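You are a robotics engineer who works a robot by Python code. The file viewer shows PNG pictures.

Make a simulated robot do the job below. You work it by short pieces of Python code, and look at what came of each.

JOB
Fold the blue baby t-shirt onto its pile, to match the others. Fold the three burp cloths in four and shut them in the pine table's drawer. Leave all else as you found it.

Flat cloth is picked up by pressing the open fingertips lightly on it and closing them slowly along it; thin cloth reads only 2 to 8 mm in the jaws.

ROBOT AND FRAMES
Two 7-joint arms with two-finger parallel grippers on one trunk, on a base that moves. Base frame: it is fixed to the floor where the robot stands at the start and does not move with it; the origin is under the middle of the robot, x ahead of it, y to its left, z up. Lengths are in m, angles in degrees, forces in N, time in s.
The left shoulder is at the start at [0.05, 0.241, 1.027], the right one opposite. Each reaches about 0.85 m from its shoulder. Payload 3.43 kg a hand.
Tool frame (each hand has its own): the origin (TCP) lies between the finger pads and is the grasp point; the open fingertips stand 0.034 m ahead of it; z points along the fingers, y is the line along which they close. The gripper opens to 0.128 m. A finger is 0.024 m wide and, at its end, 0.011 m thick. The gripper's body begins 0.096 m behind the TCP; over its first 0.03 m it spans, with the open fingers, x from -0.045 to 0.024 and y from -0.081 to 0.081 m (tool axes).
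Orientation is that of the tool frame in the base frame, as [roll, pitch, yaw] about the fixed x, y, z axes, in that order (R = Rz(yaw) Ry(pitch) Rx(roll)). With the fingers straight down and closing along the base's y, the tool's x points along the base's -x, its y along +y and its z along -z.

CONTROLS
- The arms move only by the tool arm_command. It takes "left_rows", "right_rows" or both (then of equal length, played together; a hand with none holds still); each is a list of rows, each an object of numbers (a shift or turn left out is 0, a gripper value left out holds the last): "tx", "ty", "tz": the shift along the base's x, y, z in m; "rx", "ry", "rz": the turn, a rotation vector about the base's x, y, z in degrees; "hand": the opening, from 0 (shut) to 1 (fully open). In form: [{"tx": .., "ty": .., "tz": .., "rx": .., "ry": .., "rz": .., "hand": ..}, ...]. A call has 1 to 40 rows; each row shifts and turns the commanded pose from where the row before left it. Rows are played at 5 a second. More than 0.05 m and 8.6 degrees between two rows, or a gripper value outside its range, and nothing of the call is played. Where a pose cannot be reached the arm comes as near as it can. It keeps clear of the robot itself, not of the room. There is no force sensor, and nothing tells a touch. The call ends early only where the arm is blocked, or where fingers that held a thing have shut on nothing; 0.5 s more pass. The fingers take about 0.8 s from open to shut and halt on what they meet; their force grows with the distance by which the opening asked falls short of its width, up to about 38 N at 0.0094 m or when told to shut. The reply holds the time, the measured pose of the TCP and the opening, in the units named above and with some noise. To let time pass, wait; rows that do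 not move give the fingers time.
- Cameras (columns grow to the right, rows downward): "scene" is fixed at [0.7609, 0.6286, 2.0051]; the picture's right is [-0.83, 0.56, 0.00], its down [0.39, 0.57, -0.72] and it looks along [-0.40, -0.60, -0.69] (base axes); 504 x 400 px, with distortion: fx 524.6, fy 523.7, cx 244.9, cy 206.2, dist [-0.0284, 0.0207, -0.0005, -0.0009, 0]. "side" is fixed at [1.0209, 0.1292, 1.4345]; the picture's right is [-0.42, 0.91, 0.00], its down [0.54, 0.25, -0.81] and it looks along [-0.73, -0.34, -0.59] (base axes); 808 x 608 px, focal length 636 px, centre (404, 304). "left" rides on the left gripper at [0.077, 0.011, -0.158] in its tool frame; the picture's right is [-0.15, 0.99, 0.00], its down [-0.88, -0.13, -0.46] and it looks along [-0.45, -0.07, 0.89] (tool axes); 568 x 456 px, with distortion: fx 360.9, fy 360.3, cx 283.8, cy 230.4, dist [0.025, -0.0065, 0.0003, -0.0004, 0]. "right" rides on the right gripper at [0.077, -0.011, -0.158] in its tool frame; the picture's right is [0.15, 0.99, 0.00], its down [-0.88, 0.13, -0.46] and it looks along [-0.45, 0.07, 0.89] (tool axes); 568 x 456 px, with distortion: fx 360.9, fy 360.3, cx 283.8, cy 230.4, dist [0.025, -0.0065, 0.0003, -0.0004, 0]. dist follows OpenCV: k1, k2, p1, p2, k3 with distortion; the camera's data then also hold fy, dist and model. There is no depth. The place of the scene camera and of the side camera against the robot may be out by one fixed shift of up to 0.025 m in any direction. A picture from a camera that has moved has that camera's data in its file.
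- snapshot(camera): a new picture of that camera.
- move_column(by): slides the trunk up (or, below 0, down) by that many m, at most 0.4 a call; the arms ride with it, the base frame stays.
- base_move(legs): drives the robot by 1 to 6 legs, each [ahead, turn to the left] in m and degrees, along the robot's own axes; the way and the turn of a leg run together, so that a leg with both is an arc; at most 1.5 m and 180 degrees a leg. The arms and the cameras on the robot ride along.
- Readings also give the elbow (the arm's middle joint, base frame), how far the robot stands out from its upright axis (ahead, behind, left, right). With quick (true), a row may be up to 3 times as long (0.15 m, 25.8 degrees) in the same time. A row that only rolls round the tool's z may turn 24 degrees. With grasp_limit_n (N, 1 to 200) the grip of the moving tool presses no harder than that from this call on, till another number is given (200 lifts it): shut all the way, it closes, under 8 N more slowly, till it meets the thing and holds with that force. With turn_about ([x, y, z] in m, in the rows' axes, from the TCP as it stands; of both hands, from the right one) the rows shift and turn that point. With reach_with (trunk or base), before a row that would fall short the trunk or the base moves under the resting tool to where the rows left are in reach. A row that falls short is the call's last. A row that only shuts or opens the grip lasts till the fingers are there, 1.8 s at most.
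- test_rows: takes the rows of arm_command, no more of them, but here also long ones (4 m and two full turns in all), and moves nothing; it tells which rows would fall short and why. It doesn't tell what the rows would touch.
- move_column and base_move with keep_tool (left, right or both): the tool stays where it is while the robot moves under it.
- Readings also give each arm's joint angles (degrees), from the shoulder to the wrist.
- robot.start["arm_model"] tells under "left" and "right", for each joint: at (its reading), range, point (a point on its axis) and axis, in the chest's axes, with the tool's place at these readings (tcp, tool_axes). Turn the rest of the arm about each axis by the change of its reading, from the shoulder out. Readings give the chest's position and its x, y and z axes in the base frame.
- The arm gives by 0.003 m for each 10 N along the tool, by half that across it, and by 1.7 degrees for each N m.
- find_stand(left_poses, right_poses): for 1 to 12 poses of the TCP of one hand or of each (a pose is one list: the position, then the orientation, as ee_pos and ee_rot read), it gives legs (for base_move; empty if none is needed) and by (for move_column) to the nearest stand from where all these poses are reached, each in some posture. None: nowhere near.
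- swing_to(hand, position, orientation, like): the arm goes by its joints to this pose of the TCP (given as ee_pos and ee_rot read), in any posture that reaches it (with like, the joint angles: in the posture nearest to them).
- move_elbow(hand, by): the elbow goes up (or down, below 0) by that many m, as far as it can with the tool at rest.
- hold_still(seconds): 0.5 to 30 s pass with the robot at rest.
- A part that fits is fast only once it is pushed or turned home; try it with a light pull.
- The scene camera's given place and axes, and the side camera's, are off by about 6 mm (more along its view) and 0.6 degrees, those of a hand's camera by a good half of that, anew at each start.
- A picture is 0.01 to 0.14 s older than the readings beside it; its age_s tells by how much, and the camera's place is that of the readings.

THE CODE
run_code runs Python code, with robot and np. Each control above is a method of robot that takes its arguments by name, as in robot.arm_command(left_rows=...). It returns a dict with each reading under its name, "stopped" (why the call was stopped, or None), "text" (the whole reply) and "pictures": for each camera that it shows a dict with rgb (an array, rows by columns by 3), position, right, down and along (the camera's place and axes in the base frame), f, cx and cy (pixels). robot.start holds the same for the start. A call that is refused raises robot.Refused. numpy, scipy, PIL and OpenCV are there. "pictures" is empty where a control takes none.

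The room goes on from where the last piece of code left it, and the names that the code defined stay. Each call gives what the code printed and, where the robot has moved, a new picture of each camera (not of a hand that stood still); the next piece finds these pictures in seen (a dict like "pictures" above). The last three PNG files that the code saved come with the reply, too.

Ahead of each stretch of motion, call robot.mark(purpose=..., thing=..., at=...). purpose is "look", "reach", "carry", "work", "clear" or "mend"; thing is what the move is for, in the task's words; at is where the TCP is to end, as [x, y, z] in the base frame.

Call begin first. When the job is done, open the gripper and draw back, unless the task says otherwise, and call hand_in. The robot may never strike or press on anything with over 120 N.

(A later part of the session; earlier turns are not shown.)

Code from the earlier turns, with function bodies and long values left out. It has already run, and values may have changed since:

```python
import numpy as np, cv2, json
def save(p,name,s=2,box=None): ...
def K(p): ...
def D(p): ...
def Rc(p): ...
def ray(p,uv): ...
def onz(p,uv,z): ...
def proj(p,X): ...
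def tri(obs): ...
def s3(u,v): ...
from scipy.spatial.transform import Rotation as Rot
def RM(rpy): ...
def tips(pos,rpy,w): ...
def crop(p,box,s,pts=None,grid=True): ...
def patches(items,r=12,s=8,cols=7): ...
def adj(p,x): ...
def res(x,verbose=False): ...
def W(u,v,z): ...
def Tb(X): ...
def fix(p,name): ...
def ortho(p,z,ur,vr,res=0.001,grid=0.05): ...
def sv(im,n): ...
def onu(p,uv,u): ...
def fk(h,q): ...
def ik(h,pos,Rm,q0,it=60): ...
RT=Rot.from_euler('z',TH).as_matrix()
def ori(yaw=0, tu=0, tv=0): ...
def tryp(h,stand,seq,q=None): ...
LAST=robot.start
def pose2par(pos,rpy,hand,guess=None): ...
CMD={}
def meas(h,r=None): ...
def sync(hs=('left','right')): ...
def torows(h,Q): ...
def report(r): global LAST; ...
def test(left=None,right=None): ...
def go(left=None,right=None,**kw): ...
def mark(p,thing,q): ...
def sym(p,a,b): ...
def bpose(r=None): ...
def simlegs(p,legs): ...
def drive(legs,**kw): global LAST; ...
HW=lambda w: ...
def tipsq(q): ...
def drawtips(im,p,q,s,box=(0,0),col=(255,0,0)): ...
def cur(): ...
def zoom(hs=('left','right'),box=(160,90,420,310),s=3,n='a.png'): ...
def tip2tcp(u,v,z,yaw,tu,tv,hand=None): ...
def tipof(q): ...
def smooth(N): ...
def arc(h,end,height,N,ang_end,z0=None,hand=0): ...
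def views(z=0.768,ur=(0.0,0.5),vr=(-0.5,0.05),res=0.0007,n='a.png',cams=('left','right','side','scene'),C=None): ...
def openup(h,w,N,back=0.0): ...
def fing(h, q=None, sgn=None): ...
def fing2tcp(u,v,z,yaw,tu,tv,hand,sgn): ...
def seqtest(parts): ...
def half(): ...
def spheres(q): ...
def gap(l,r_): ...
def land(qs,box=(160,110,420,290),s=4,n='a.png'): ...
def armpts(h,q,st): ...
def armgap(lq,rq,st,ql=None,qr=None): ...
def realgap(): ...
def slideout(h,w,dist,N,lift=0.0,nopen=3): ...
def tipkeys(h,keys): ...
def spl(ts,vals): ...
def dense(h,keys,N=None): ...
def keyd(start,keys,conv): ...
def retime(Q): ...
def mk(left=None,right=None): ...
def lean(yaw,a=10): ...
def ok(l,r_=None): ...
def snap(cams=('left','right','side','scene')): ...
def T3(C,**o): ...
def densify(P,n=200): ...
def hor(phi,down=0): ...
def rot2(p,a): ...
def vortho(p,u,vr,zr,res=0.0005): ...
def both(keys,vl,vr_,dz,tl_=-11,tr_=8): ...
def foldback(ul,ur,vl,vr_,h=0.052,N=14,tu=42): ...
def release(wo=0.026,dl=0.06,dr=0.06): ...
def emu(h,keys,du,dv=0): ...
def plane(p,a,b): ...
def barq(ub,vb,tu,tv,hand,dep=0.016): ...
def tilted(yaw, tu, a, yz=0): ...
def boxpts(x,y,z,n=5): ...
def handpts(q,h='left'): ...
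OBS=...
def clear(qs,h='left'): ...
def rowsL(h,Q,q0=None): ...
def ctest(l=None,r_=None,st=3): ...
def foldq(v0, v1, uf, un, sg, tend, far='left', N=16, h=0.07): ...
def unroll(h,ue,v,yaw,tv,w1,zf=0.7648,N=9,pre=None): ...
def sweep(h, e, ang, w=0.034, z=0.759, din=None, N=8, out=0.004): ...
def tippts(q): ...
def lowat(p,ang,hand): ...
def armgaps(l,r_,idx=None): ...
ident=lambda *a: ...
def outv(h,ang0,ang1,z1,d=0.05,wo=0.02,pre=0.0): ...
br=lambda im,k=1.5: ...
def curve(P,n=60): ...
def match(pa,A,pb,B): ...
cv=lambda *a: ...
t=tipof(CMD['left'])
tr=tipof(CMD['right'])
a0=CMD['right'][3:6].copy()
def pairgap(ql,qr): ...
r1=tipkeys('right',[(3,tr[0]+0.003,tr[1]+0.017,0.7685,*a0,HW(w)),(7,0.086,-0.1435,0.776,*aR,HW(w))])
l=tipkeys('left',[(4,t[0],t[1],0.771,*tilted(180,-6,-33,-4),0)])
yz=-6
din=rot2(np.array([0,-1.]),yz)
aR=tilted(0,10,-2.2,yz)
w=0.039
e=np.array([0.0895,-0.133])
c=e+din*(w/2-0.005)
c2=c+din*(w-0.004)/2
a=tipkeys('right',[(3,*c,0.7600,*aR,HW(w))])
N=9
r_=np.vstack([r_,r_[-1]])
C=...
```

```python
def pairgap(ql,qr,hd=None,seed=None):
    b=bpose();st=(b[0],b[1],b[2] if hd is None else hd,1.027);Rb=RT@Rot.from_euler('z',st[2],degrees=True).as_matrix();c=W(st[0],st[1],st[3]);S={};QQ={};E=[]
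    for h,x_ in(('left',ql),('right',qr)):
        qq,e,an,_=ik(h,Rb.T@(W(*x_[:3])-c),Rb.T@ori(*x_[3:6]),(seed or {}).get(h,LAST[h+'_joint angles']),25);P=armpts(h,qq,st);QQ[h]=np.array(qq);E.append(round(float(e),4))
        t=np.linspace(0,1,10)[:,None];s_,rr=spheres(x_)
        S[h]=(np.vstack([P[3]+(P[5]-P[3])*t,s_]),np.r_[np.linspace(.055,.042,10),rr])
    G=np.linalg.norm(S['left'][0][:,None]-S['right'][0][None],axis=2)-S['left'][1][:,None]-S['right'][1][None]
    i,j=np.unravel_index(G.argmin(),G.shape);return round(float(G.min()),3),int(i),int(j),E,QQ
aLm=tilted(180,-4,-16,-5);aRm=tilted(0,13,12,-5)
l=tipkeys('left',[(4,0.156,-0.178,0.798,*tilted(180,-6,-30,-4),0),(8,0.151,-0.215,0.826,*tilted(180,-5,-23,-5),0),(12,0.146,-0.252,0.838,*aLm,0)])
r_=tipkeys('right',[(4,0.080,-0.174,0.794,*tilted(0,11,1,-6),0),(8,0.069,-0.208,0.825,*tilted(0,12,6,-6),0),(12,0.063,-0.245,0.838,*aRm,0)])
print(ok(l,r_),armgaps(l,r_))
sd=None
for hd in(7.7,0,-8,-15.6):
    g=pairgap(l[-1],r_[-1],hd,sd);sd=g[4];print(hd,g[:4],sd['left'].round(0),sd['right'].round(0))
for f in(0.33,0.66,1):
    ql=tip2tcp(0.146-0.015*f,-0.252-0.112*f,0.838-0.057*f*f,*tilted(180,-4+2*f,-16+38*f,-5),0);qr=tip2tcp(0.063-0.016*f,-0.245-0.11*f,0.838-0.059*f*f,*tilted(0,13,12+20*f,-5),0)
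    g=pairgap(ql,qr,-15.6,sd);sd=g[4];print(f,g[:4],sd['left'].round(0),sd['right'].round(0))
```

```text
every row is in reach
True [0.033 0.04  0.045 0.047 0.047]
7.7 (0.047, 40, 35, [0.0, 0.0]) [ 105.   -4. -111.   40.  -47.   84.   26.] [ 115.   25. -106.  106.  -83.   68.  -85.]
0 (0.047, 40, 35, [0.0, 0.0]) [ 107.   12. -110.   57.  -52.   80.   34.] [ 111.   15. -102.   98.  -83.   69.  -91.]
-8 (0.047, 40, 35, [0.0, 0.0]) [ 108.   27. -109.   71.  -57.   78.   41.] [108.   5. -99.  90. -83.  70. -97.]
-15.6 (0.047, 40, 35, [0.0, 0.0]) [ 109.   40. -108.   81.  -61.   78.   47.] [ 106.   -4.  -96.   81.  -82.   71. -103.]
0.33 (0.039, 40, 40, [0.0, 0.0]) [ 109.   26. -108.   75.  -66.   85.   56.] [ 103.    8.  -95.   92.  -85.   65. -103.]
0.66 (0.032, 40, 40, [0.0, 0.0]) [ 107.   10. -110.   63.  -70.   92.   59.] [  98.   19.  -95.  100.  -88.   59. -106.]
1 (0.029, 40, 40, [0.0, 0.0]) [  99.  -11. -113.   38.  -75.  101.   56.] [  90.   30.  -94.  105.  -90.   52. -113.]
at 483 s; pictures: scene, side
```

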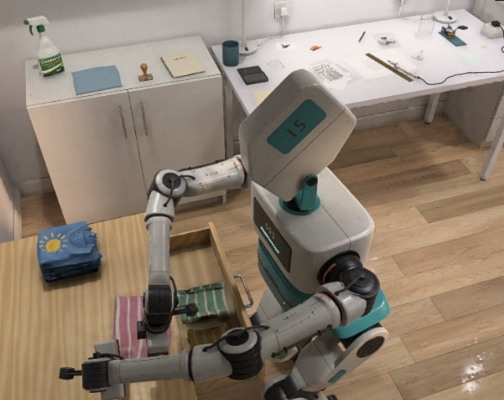

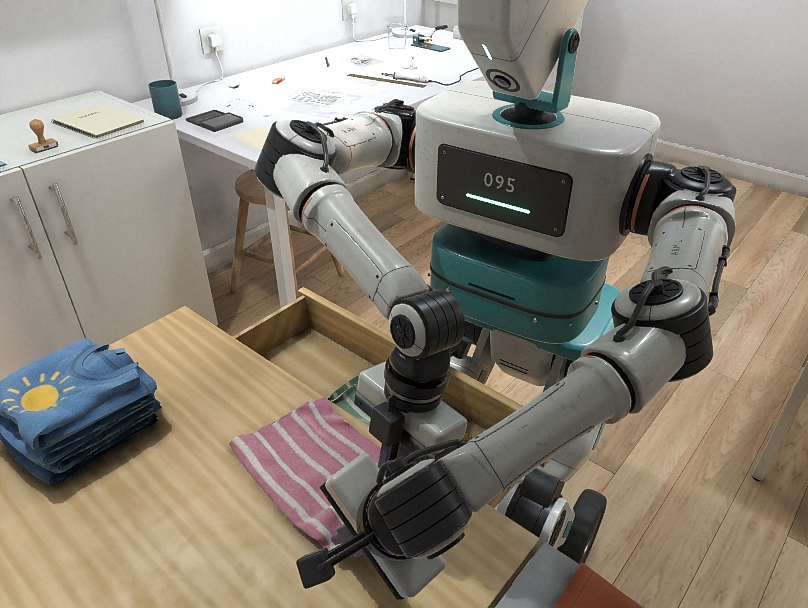

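```python
mark('work','pink burp cloth',l[-1]);go(l,r_);print(realgap())
C=snap();sv(br(crop(C['side'],(215,375,450,580),4),1.25),'a.png')
views(0.765,(-0.02,0.22),(-0.44,-0.09),0.0006,'b.png',C=C)
```

```text
t 486.3 stopped None
left uvz [ 0.1471 -0.2442  0.8709] ang [174.5  -5.6 -15.6] w 0.0026 d [-2.  -1.3  0.3] q [106.2, -3.7, -114.8, 40.5, -43.7, 83.2, 25.1]
right uvz [ 0.0562 -0.2507  0.871 ] ang [-6.6 14.2 10.7] w 0.0033 d [1.4 0.5 0.6] q [116.4, 23.2, -107.9, 105.2, -82.1, 65.9, -85.6]
base [-0.4105 -0.2799] 7.7 chest z 1.0273
0.04464034495667474
at 486 s; pictures: scene, right, left, side, a.png, b.png
```

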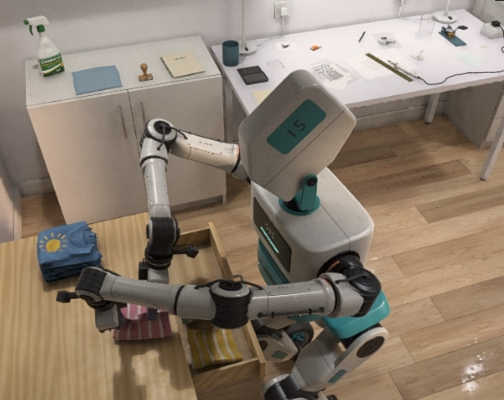

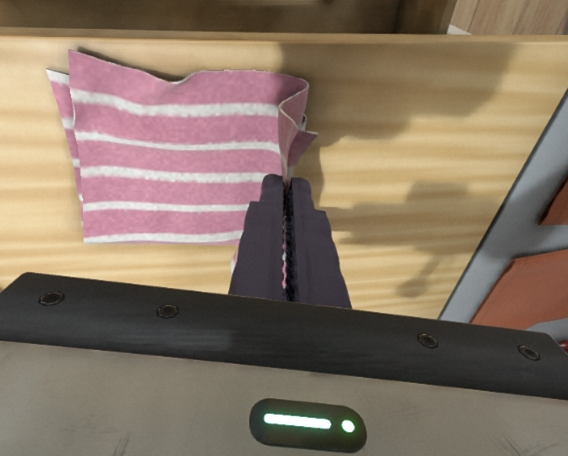

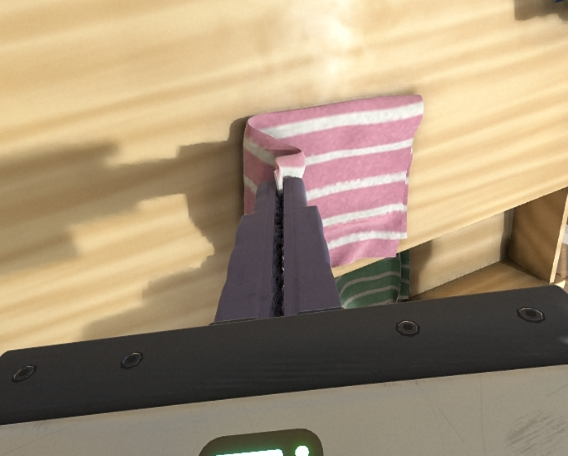

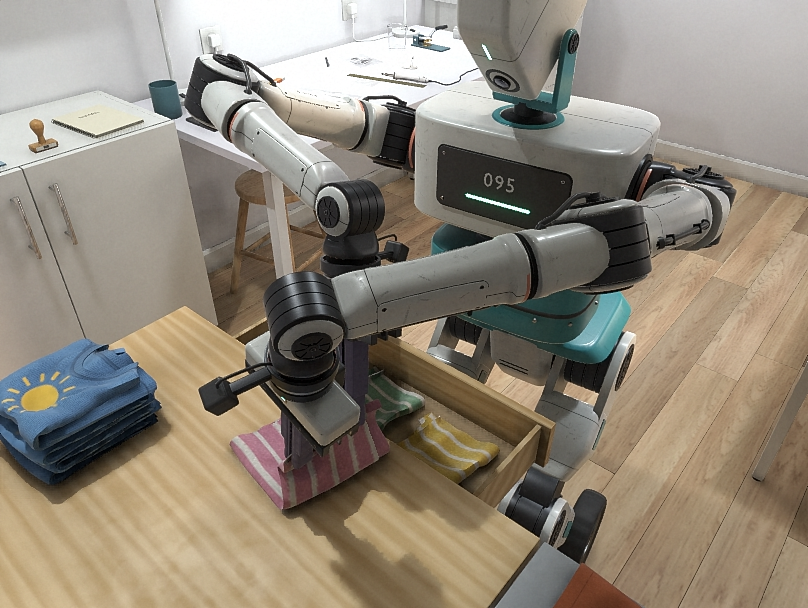

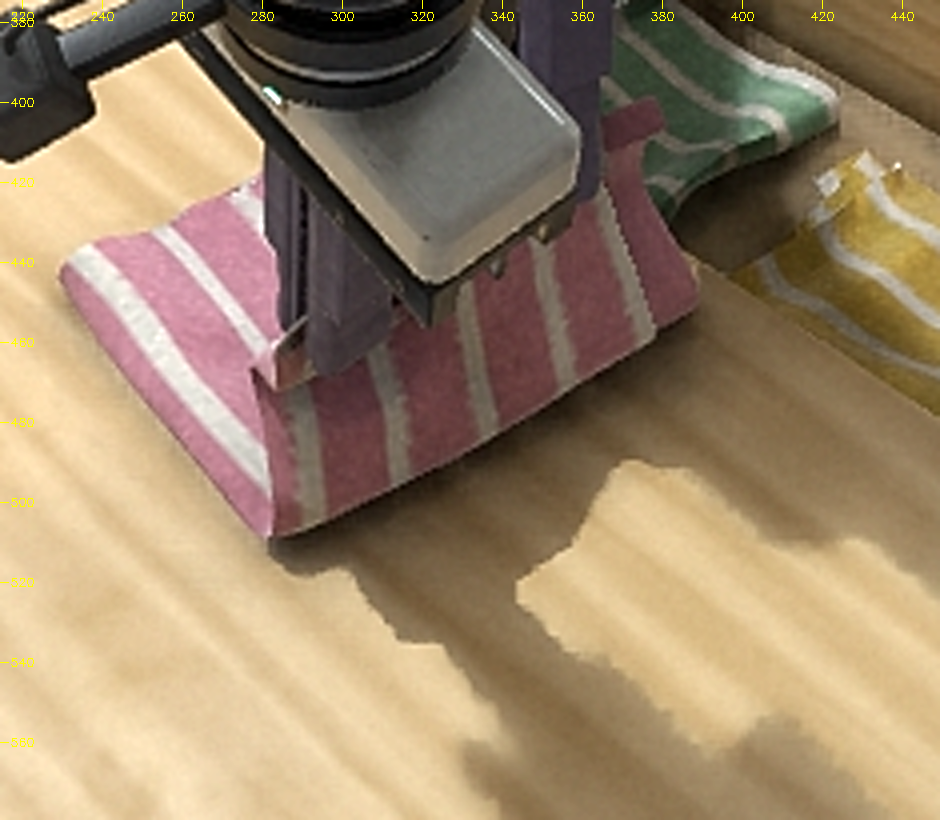

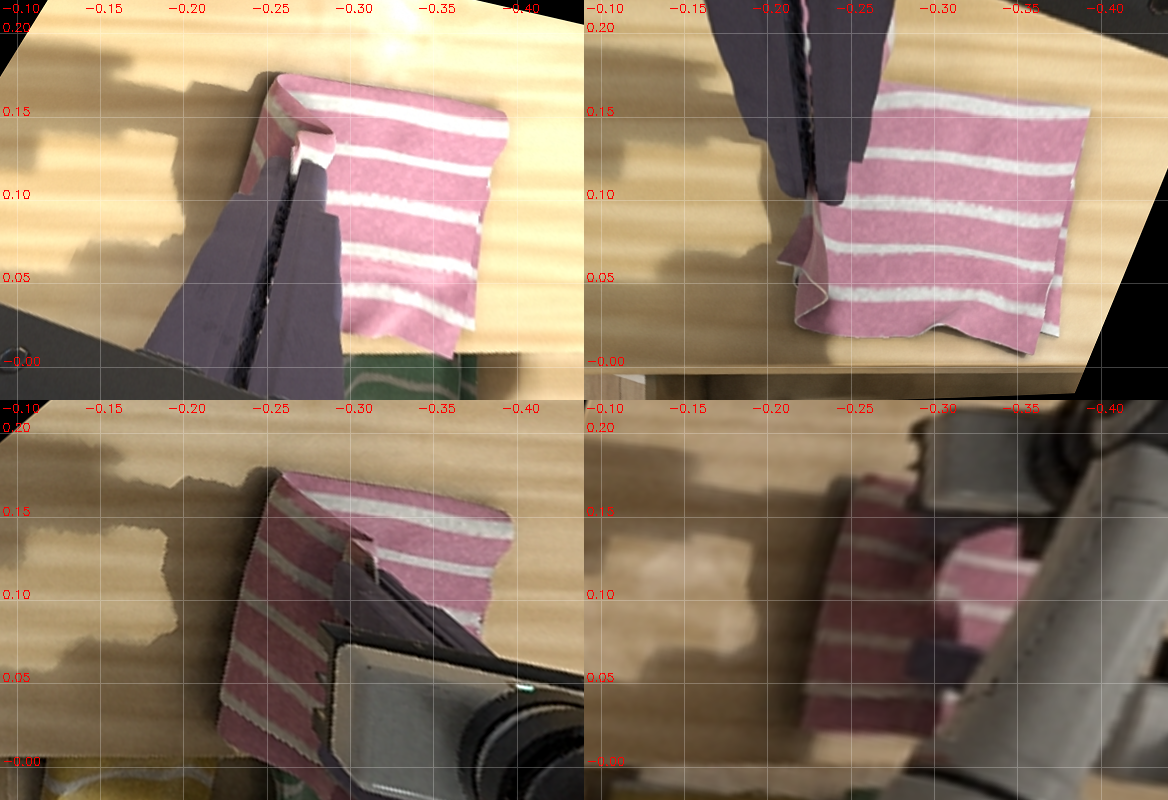

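```python
robot.mark(purpose='work',thing='pink burp cloth',at=[float(a) for a in W(0.134,-0.37,0.812)])
pl,pr=CMD['left'].copy(),CMD['right'].copy()
drive([[0,-23.3]],keep_tool='both');print(realgap(),tipof(CMD['left']),tipof(CMD['right']))
C=snap();views(0.765,(-0.02,0.22),(-0.44,-0.09),0.0006,'b.png',C=C)
```

```text
t 490.4 stopped None
left uvz [ 0.1466 -0.2431  0.8711] ang [174.2  -5.8 -15.7] w 0.0026 d [0. 0. 0.] q [120.5, 36.0, -126.2, 81.3, -47.5, 70.4, 40.3]
right uvz [ 0.0557 -0.2505  0.8709] ang [-6.5 14.5 10.4] w 0.0033 d [0. 0. 0.] q [110.1, -5.5, -100.1, 80.2, -78.0, 67.1, -104.1]
base [-0.409  -0.2815] -15.6 chest z 1.0271
0.04539300731610199 [ 0.1432 -0.2523  0.8385] [ 0.0641 -0.2445  0.8385]
at 490 s; pictures: scene, side, b.png
```

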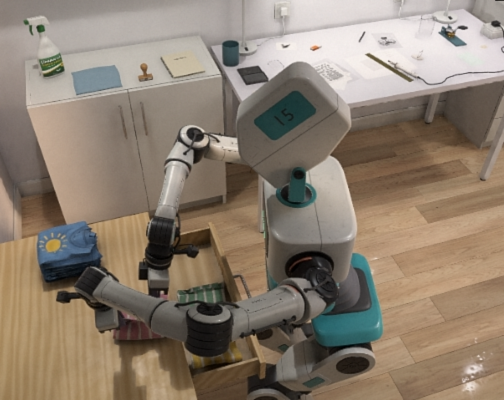

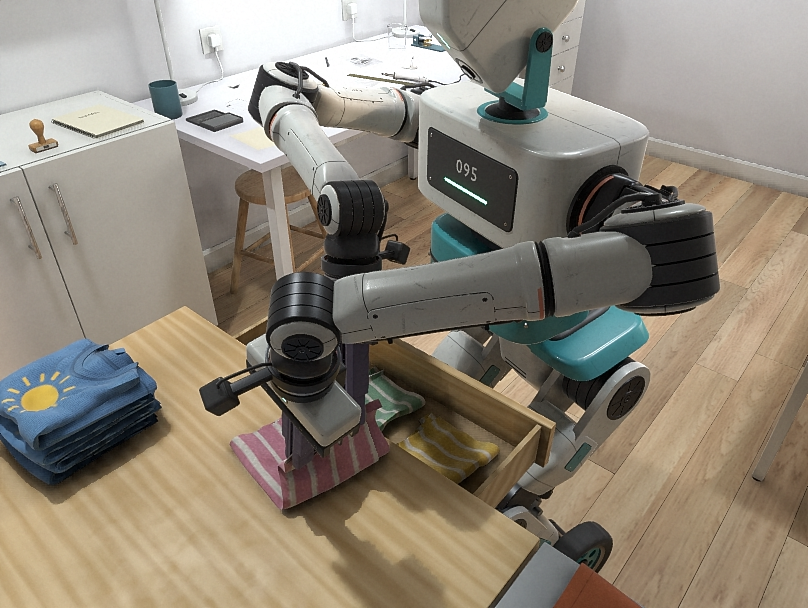

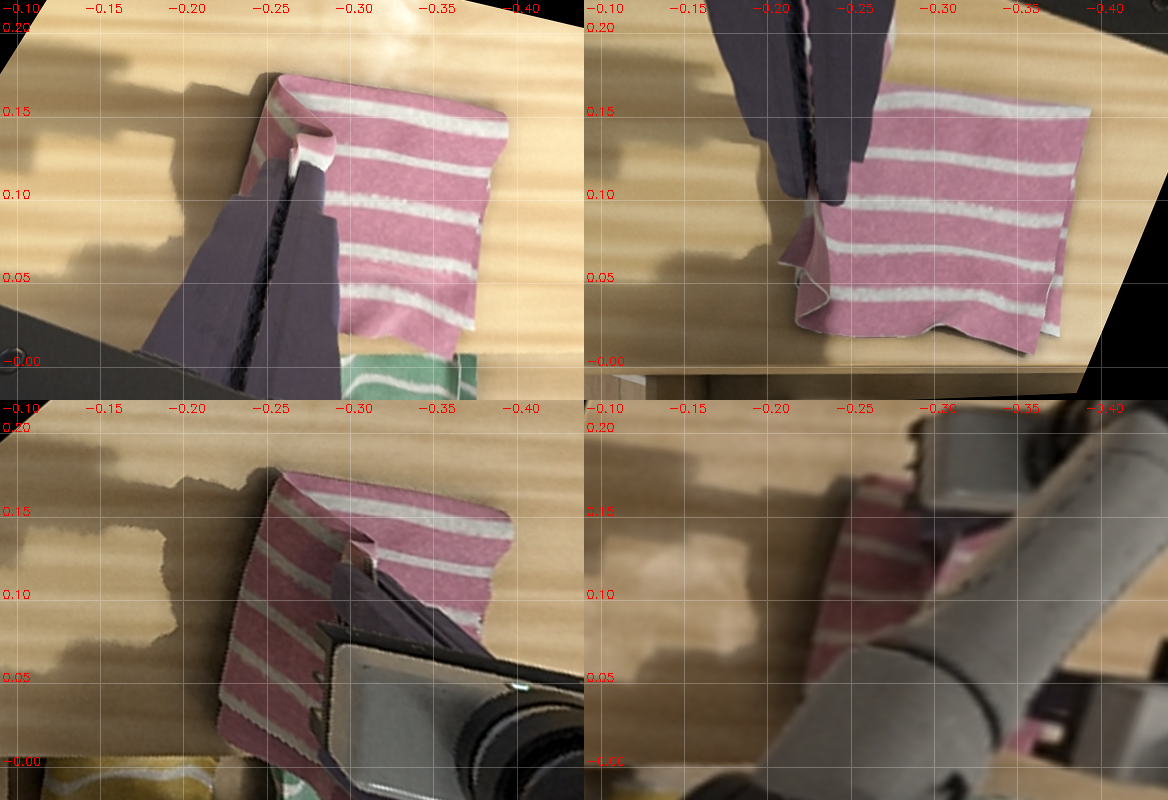

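```python
aLf=tilted(180,-2,22,-6);aRf=tilted(0,13,32,-6)
l=tipkeys('left',[(4,0.140,-0.288,0.833,*tilted(180,-3.5,-3,-6),0),(8,0.136,-0.330,0.811,*tilted(180,-3,11,-6),0),(12,0.133,-0.359,0.782,*aLf,0)])
r_=tipkeys('right',[(4,0.062,-0.279,0.832,*tilted(0,13.5,17,-6),0),(8,0.058,-0.320,0.809,*tilted(0,13,25,-6),0),(12,0.055,-0.349,0.780,*aRf,0)])
print(armgaps(l,r_),clear(l),clear(r_,'right'))
if ok(l,r_) and armgaps(l,r_).min()>0.015:
    mark('work','pink burp cloth',l[-1]);go(l,r_);print(realgap())
    C=snap();sv(br(crop(C['side'],(205,375,410,530),5),1.25),'a.png')
    views(0.768,(-0.02,0.22),(-0.44,-0.16),0.0005,'b.png',C=C)
```

```text
[0.04  0.031 0.027 0.024 0.023] {'table': (0.017, 11), 'front': (0.297, 11), 'wl': (0.218, 0), 'wr': (0.211, 11), 'floor': (0.115, 11), 'pile': (0.026, 11)} {'table': (0.012, 11), 'front': (0.181, 11), 'wl': (0.176, 0), 'wr': (0.173, 11), 'floor': (0.11, 11), 'pile': (0.105, 11)}
every row is in reach
t 493.2 stopped None
left uvz [ 0.1327 -0.3716  0.8134] ang [174.4   0.3  22.1] w 0.0026 d [-0.1  0.2 -0.1] q [103.3, -10.8, -125.0, 41.0, -63.9, 96.3, 53.9]
right uvz [ 0.0457 -0.3658  0.8079] ang [-9.5 16.8 29.9] w 0.0033 d [ 0.1 -0.1 -0.2] q [96.4, 27.0, -102.2, 102.4, -85.0, 45.5, -112.1]
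base [-0.409  -0.2815] -15.6 chest z 1.0274
0.022501810614222448
at 493 s; pictures: scene, right, left, side, a.png, b.png
```

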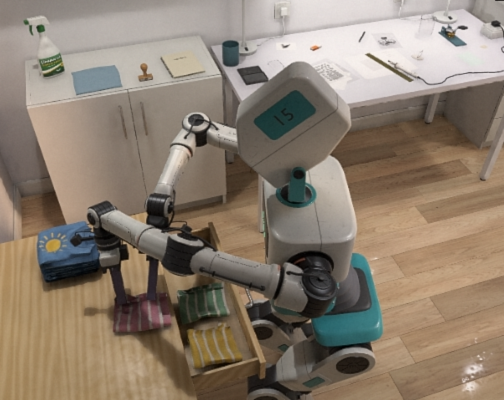

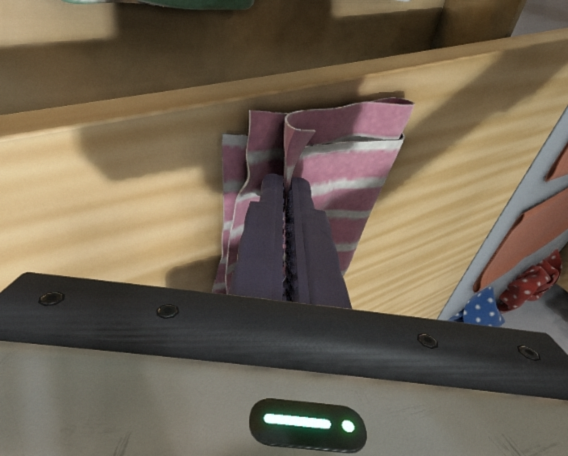

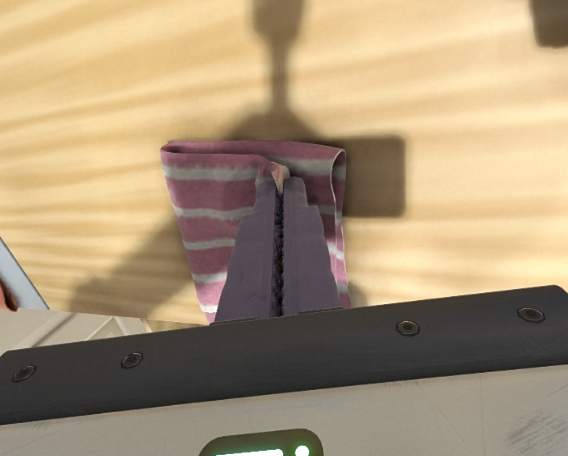

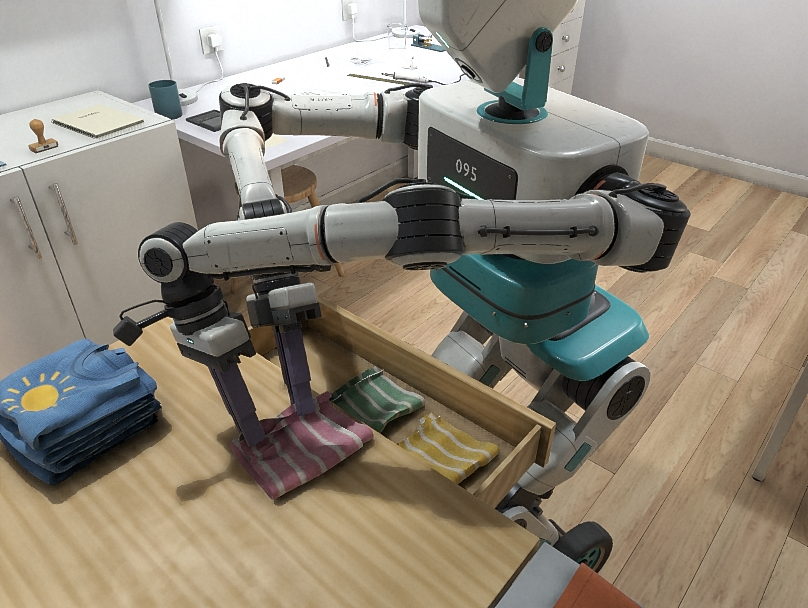

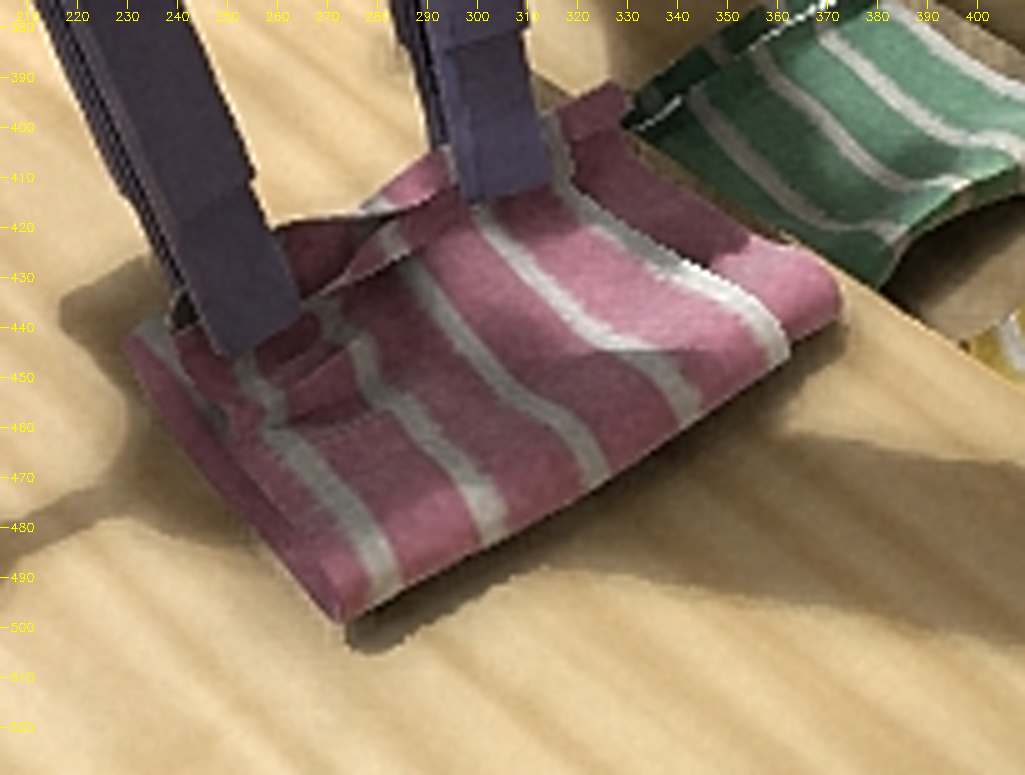

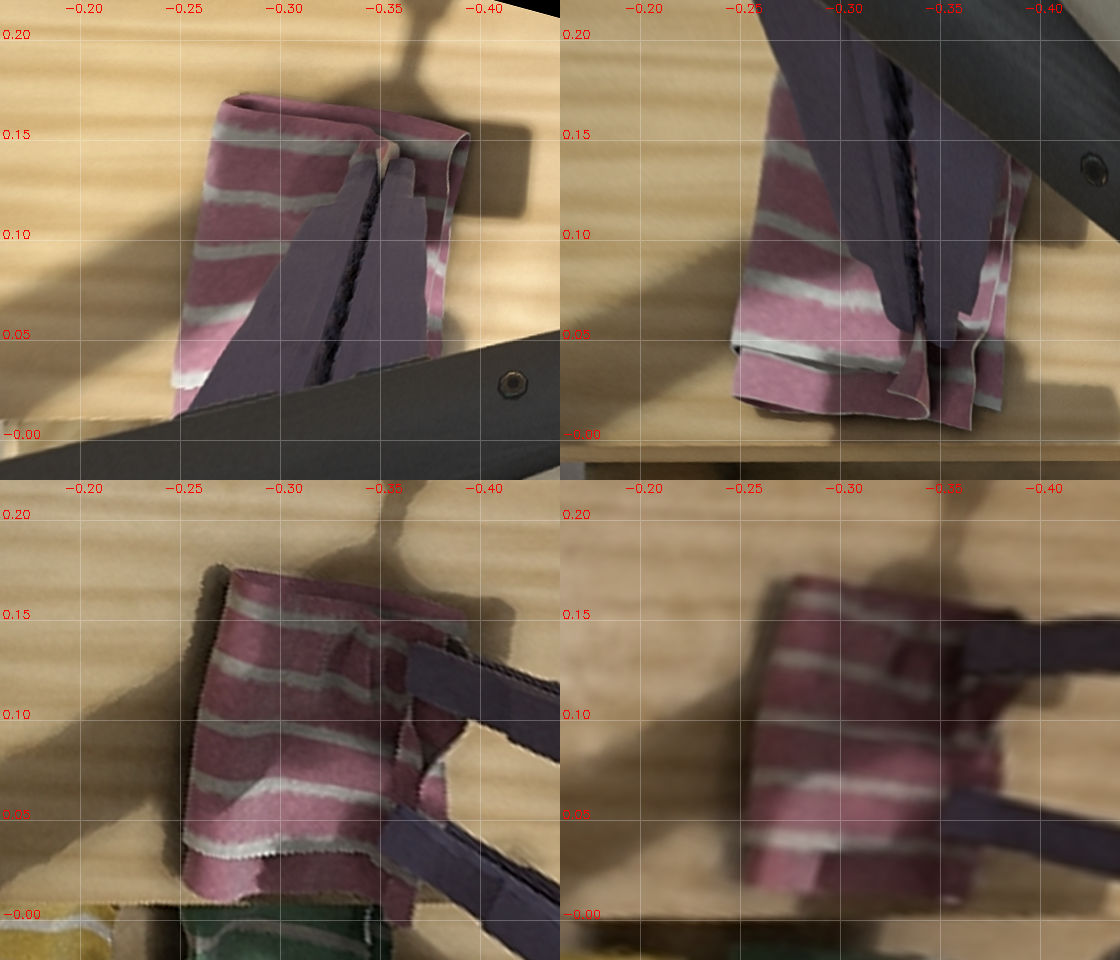

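```python
l=outv('left',aLf,tilted(180,-1,3,-6),0.786,0.043)
r_=outv('right',aRf,tilted(0,13,16,-6),0.781,0.048)
print(ok(l,r_),armgaps(l,r_),clear(l),clear(r_,'right'))
print(np.array([np.r_[tipof(a),tipof(b)] for a,b in zip(l,r_)]).round(3))
print(OBS)
```

```text
every row is in reach
True [0.023 0.023 0.022 0.022 0.022 0.022] {'table': (0.017, 2), 'front': (0.298, 0), 'wl': (0.26, 2), 'wr': (0.214, 0), 'floor': (0.115, 2), 'pile': (0.029, 0)} {'table': (0.011, 2), 'front': (0.183, 0), 'wl': (0.225, 2), 'wr': (0.177, 0), 'floor': (0.109, 2), 'pile': (0.105, 0)}
[[ 0.133 -0.356  0.783  0.055 -0.346  0.782]
 [ 0.134 -0.353  0.785  0.056 -0.343  0.784]
 [ 0.134 -0.351  0.785  0.056 -0.342  0.785]
 [ 0.134 -0.351  0.785  0.056 -0.342  0.785]
 [ 0.134 -0.355  0.785  0.056 -0.346  0.785]
 [ 0.134 -0.365  0.786  0.056 -0.355  0.785]
 [ 0.134 -0.373  0.786  0.056 -0.364  0.786]
 [ 0.134 -0.379  0.786  0.056 -0.371  0.785]
 [ 0.134 -0.385  0.786  0.056 -0.379  0.783]
 [ 0.134 -0.39   0.786  0.056 -0.385  0.782]
 [ 0.134 -0.394  0.786  0.056 -0.39   0.781]
 [ 0.134 -0.397  0.795  0.056 -0.393  0.79 ]
 [ 0.134 -0.399  0.813  0.056 -0.395  0.808]
 [ 0.134 -0.4    0.826  0.056 -0.396  0.821]]
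{'table': ((0, 0.625), (-0.725, 0), (0.735, 0.76)), 'front': ((-0.201, -0.182), (-0.635, -0.085), (0.648, 0.733)), 'wl': ((-0.182, 0), (-0.112, -0.1), (0.65, 0.727)), 'wr': ((-0.182, 0), (-0.622, -0.608), (0.65, 0.727)), 'floor': ((-0.182, 0.2), (-0.61, -0.11), (0.65, 0.662)), 'pile': ((0.16, 0.355), (-0.665, -0.495), (0.76, 0.85))}
at 493 s; pictures: scene, side
```

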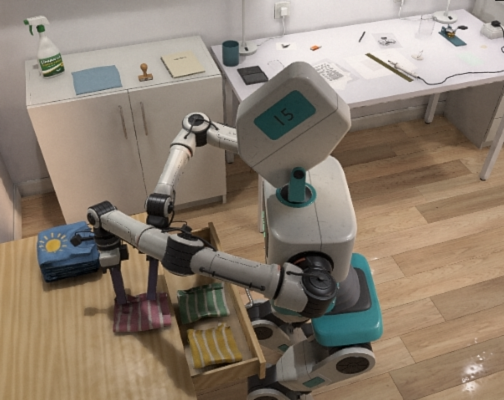

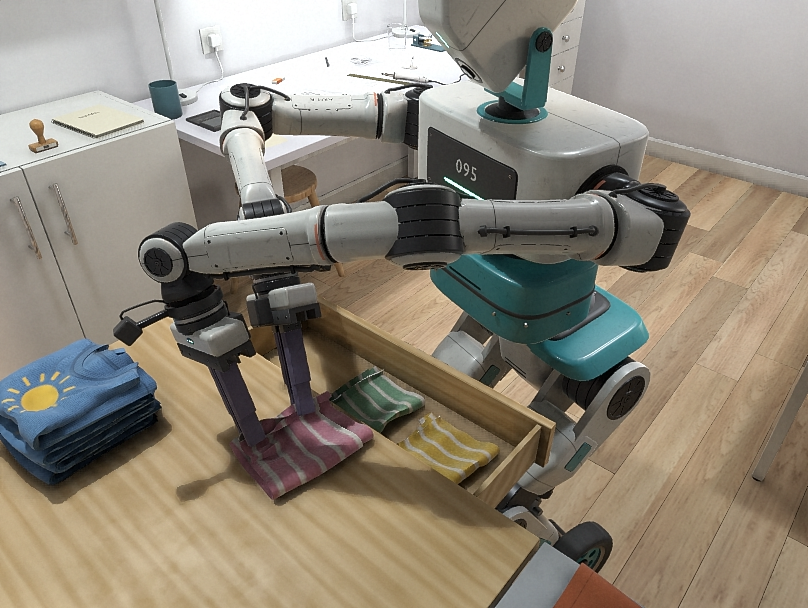

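```python
r_=outv('right',aRf,tilted(0,13,16,-6),0.778,0.048)
sh=np.r_[0,0,0,0,np.linspace(0.1,1,6),1,1,1,1];r_[:,0]-=0.016*sh;r_[4:11,2]-=0.004*np.r_[0.3,0.7,1,1,0.7,0.3,0]
print(armgaps(l,r_),clear(r_,'right')['table'])
if ok(l,r_):
    mark('clear','pink burp cloth',l[-1]);go(l,r_);print(realgap())
    C=snap();sv(br(crop(C['side'],(205,375,410,530),5),1.25),'a.png')
    views(0.768,(-0.02,0.22),(-0.44,-0.16),0.0005,'b.png',C=C)
```

```text
[0.023 0.025 0.032 0.038 0.038 0.038] (0.009, 9)
every row is in reach
t 496.5 stopped None
left uvz [ 0.1342 -0.4015  0.8597] ang [174.2  -0.6   3.1] w 0.0196 d [-0.1  0.5 -0.2] q [109.6, 0.5, -115.7, 53.2, -59.9, 85.9, 56.1]
right uvz [ 0.0318 -0.4044  0.8506] ang [-7.7 14.7 14.2] w 0.0202 d [ 0.6 -0.3  0.8] q [108.1, 24.4, -103.2, 103.2, -81.4, 61.6, -110.1]
base [-0.409  -0.2815] -15.6 chest z 1.0268
0.03697143587450413
at 496 s; pictures: scene, right, left, side, a.png, b.png
```

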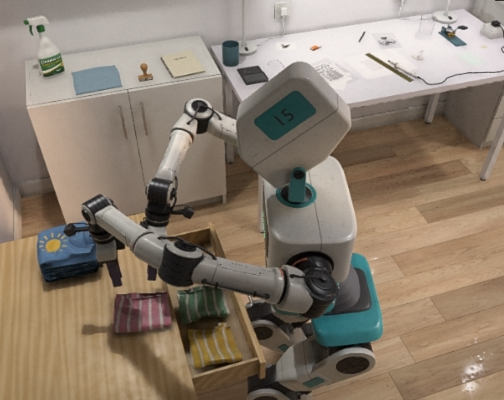

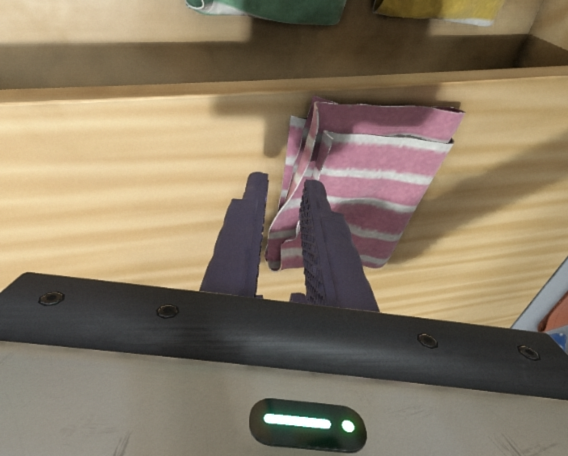

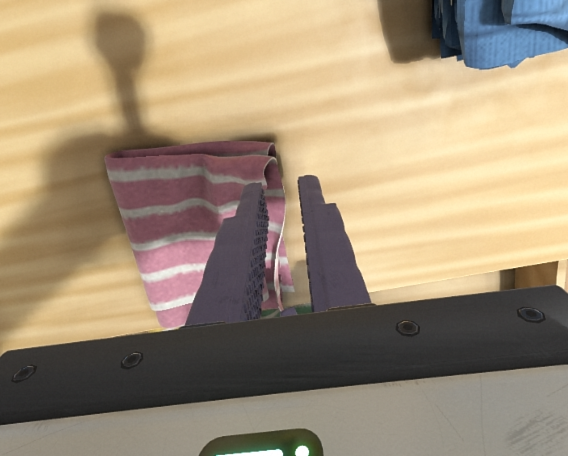

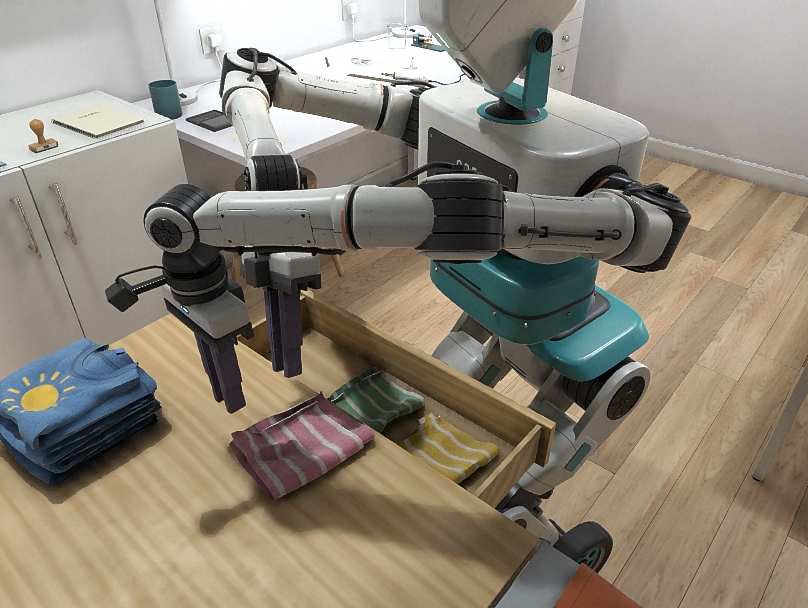

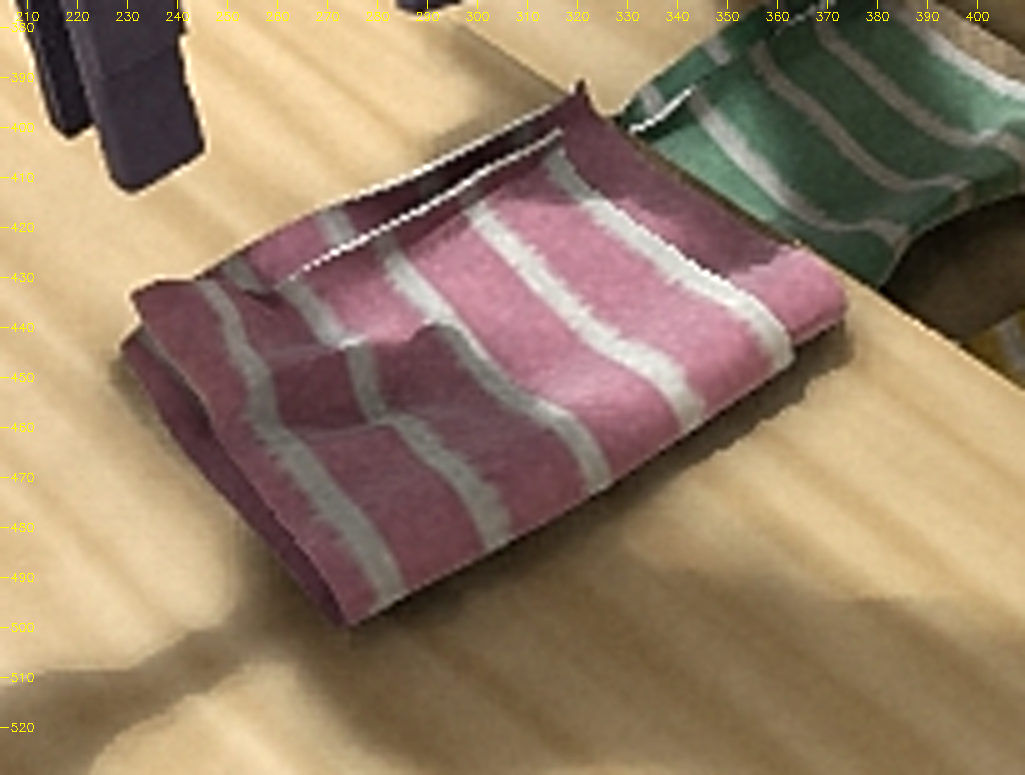

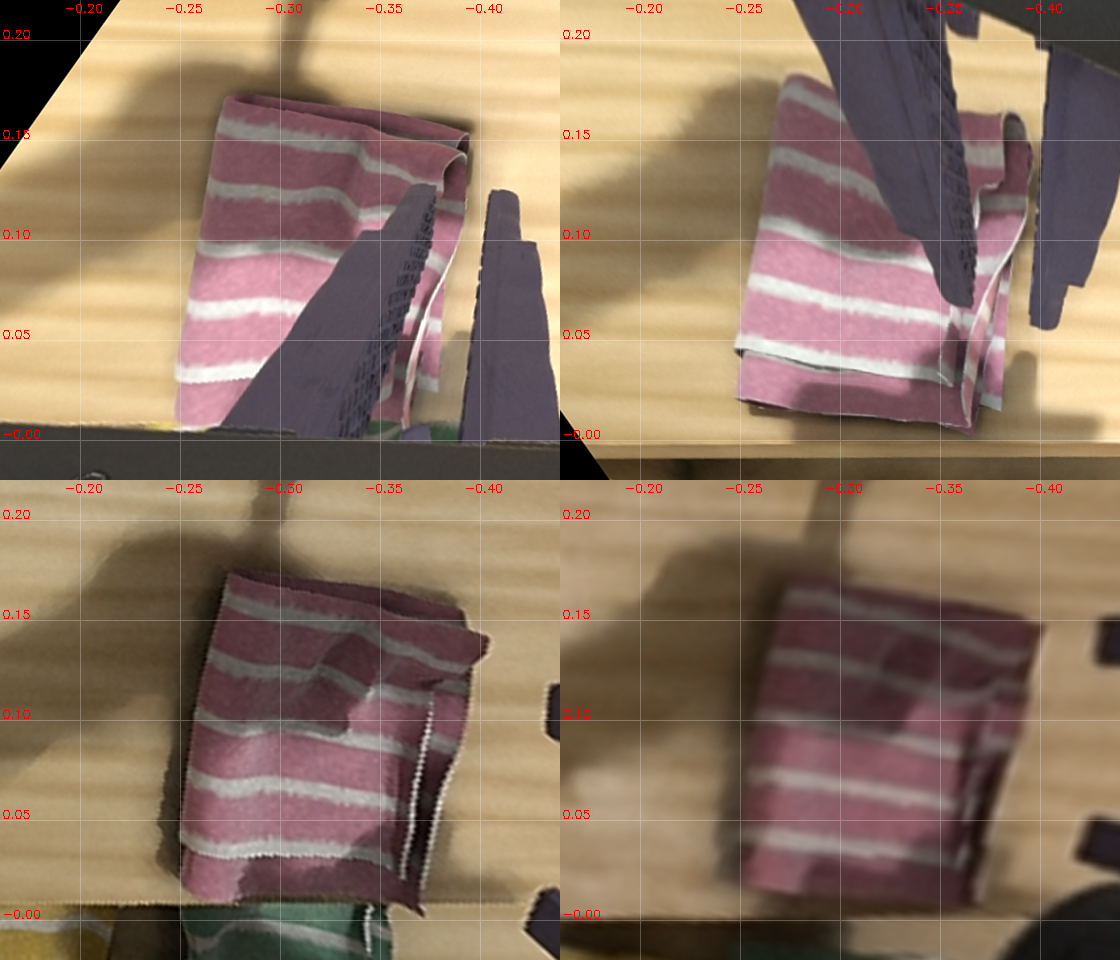

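```python
P4=C
print(T3(C,side=(274,499.5),left=(105.5,157)),T3(C,side=(363.5,445),right=(454,142)),T3(C,side=(373.5,436),right=(464.5,113)))
yz=-8;din=rot2(np.array([0,-1.]),yz);aL=tilted(180,0,-3,yz)
e=np.array([0.096,-0.258]);c=e+din*(0.021-0.006)
l=tipkeys('left',[(5,0.122,-0.345,0.828,*tilted(180,0,0,-7),HW(0.03)),(11,*c,0.803,*aL,HW(0.044))])
r_=tipkeys('right',[(5,-0.02,-0.49,0.86,-10,10,10,HW(0.03)),(13,-0.19,-0.70,0.91,-16,0,0,HW(0.04))])
print(ok(l,r_),armgaps(l,r_),clear(l),clear(r_,'right'))
```

```text
(array([ 0.1726, -0.2746,  0.7685]), [0.0016, 0.0016]) (array([ 0.0417, -0.2492,  0.7721]), [0.0014, 0.0014]) (array([ 0.0198, -0.25  ,  0.7711]), [0.0005, 0.0005])
every row is in reach
True [0.055 0.092 0.196 0.318 0.359] {'table': (0.041, 10), 'front': (0.269, 10), 'wl': (0.17, 10), 'wr': (0.249, 0), 'floor': (0.139, 10), 'pile': (0.073, 0)} {'table': (0.056, 0), 'front': (0.162, 8), 'wl': (0.293, 0), 'wr': (0.148, 6), 'floor': (0.154, 0), 'pile': (0.135, 0)}
at 496 s; pictures: scene, side
```

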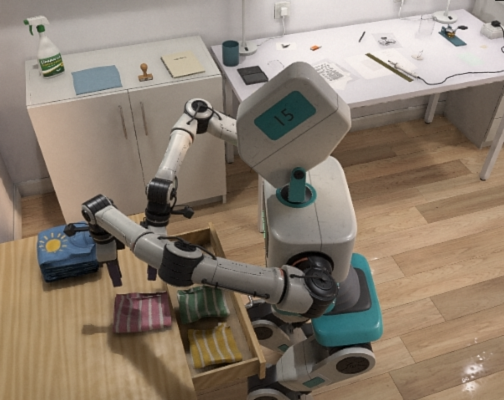

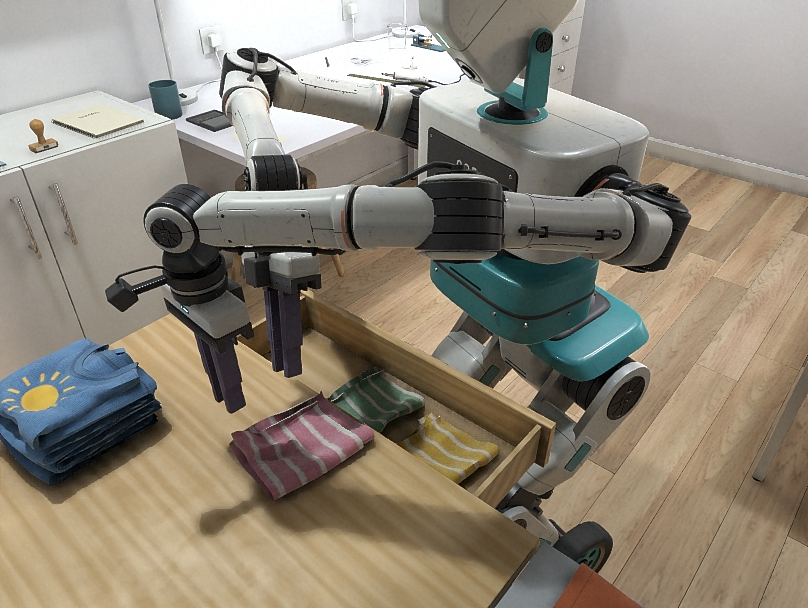

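```python
mark('reach','pink burp cloth',tip2tcp(*c,0.7605,*aL));go(l,r_)
C=snap();im=br(crop(C['left'],(200,90,420,290),4),1.2);drawtips(im,C['left'],tip2tcp(*c,0.764,*aL,HW(0.042)),4,(200,90));sv(im,'a.png')
views(0.768,(-0.02,0.22),(-0.44,-0.16),0.0005,'b.png',('left','side'),C=C)
views(0.668,(-0.25,0.05),(-0.68,-0.08),0.001,'c.png',('right','scene'),C=C)
```

```text
t 499.7 stopped None
left uvz [ 0.0942 -0.2703  0.8367] ang [172.1  -0.2  -3.1] w 0.0436 d [ 0.   0.8 -0.3] q [116.6, 31.7, -118.7, 94.9, -66.8, 72.4, 61.9]
right uvz [-0.1898 -0.6993  0.9437] ang [-15.9   0.1  -0. ] w 0.0394 d [ 0.2  0.7 -0.3] q [129.9, 76.8, -102.2, 122.2, -67.8, 107.5, -131.8]
base [-0.409  -0.2815] -15.6 chest z 1.0277
at 500 s; pictures: scene, right, left, side, a.png, b.png, c.png
```

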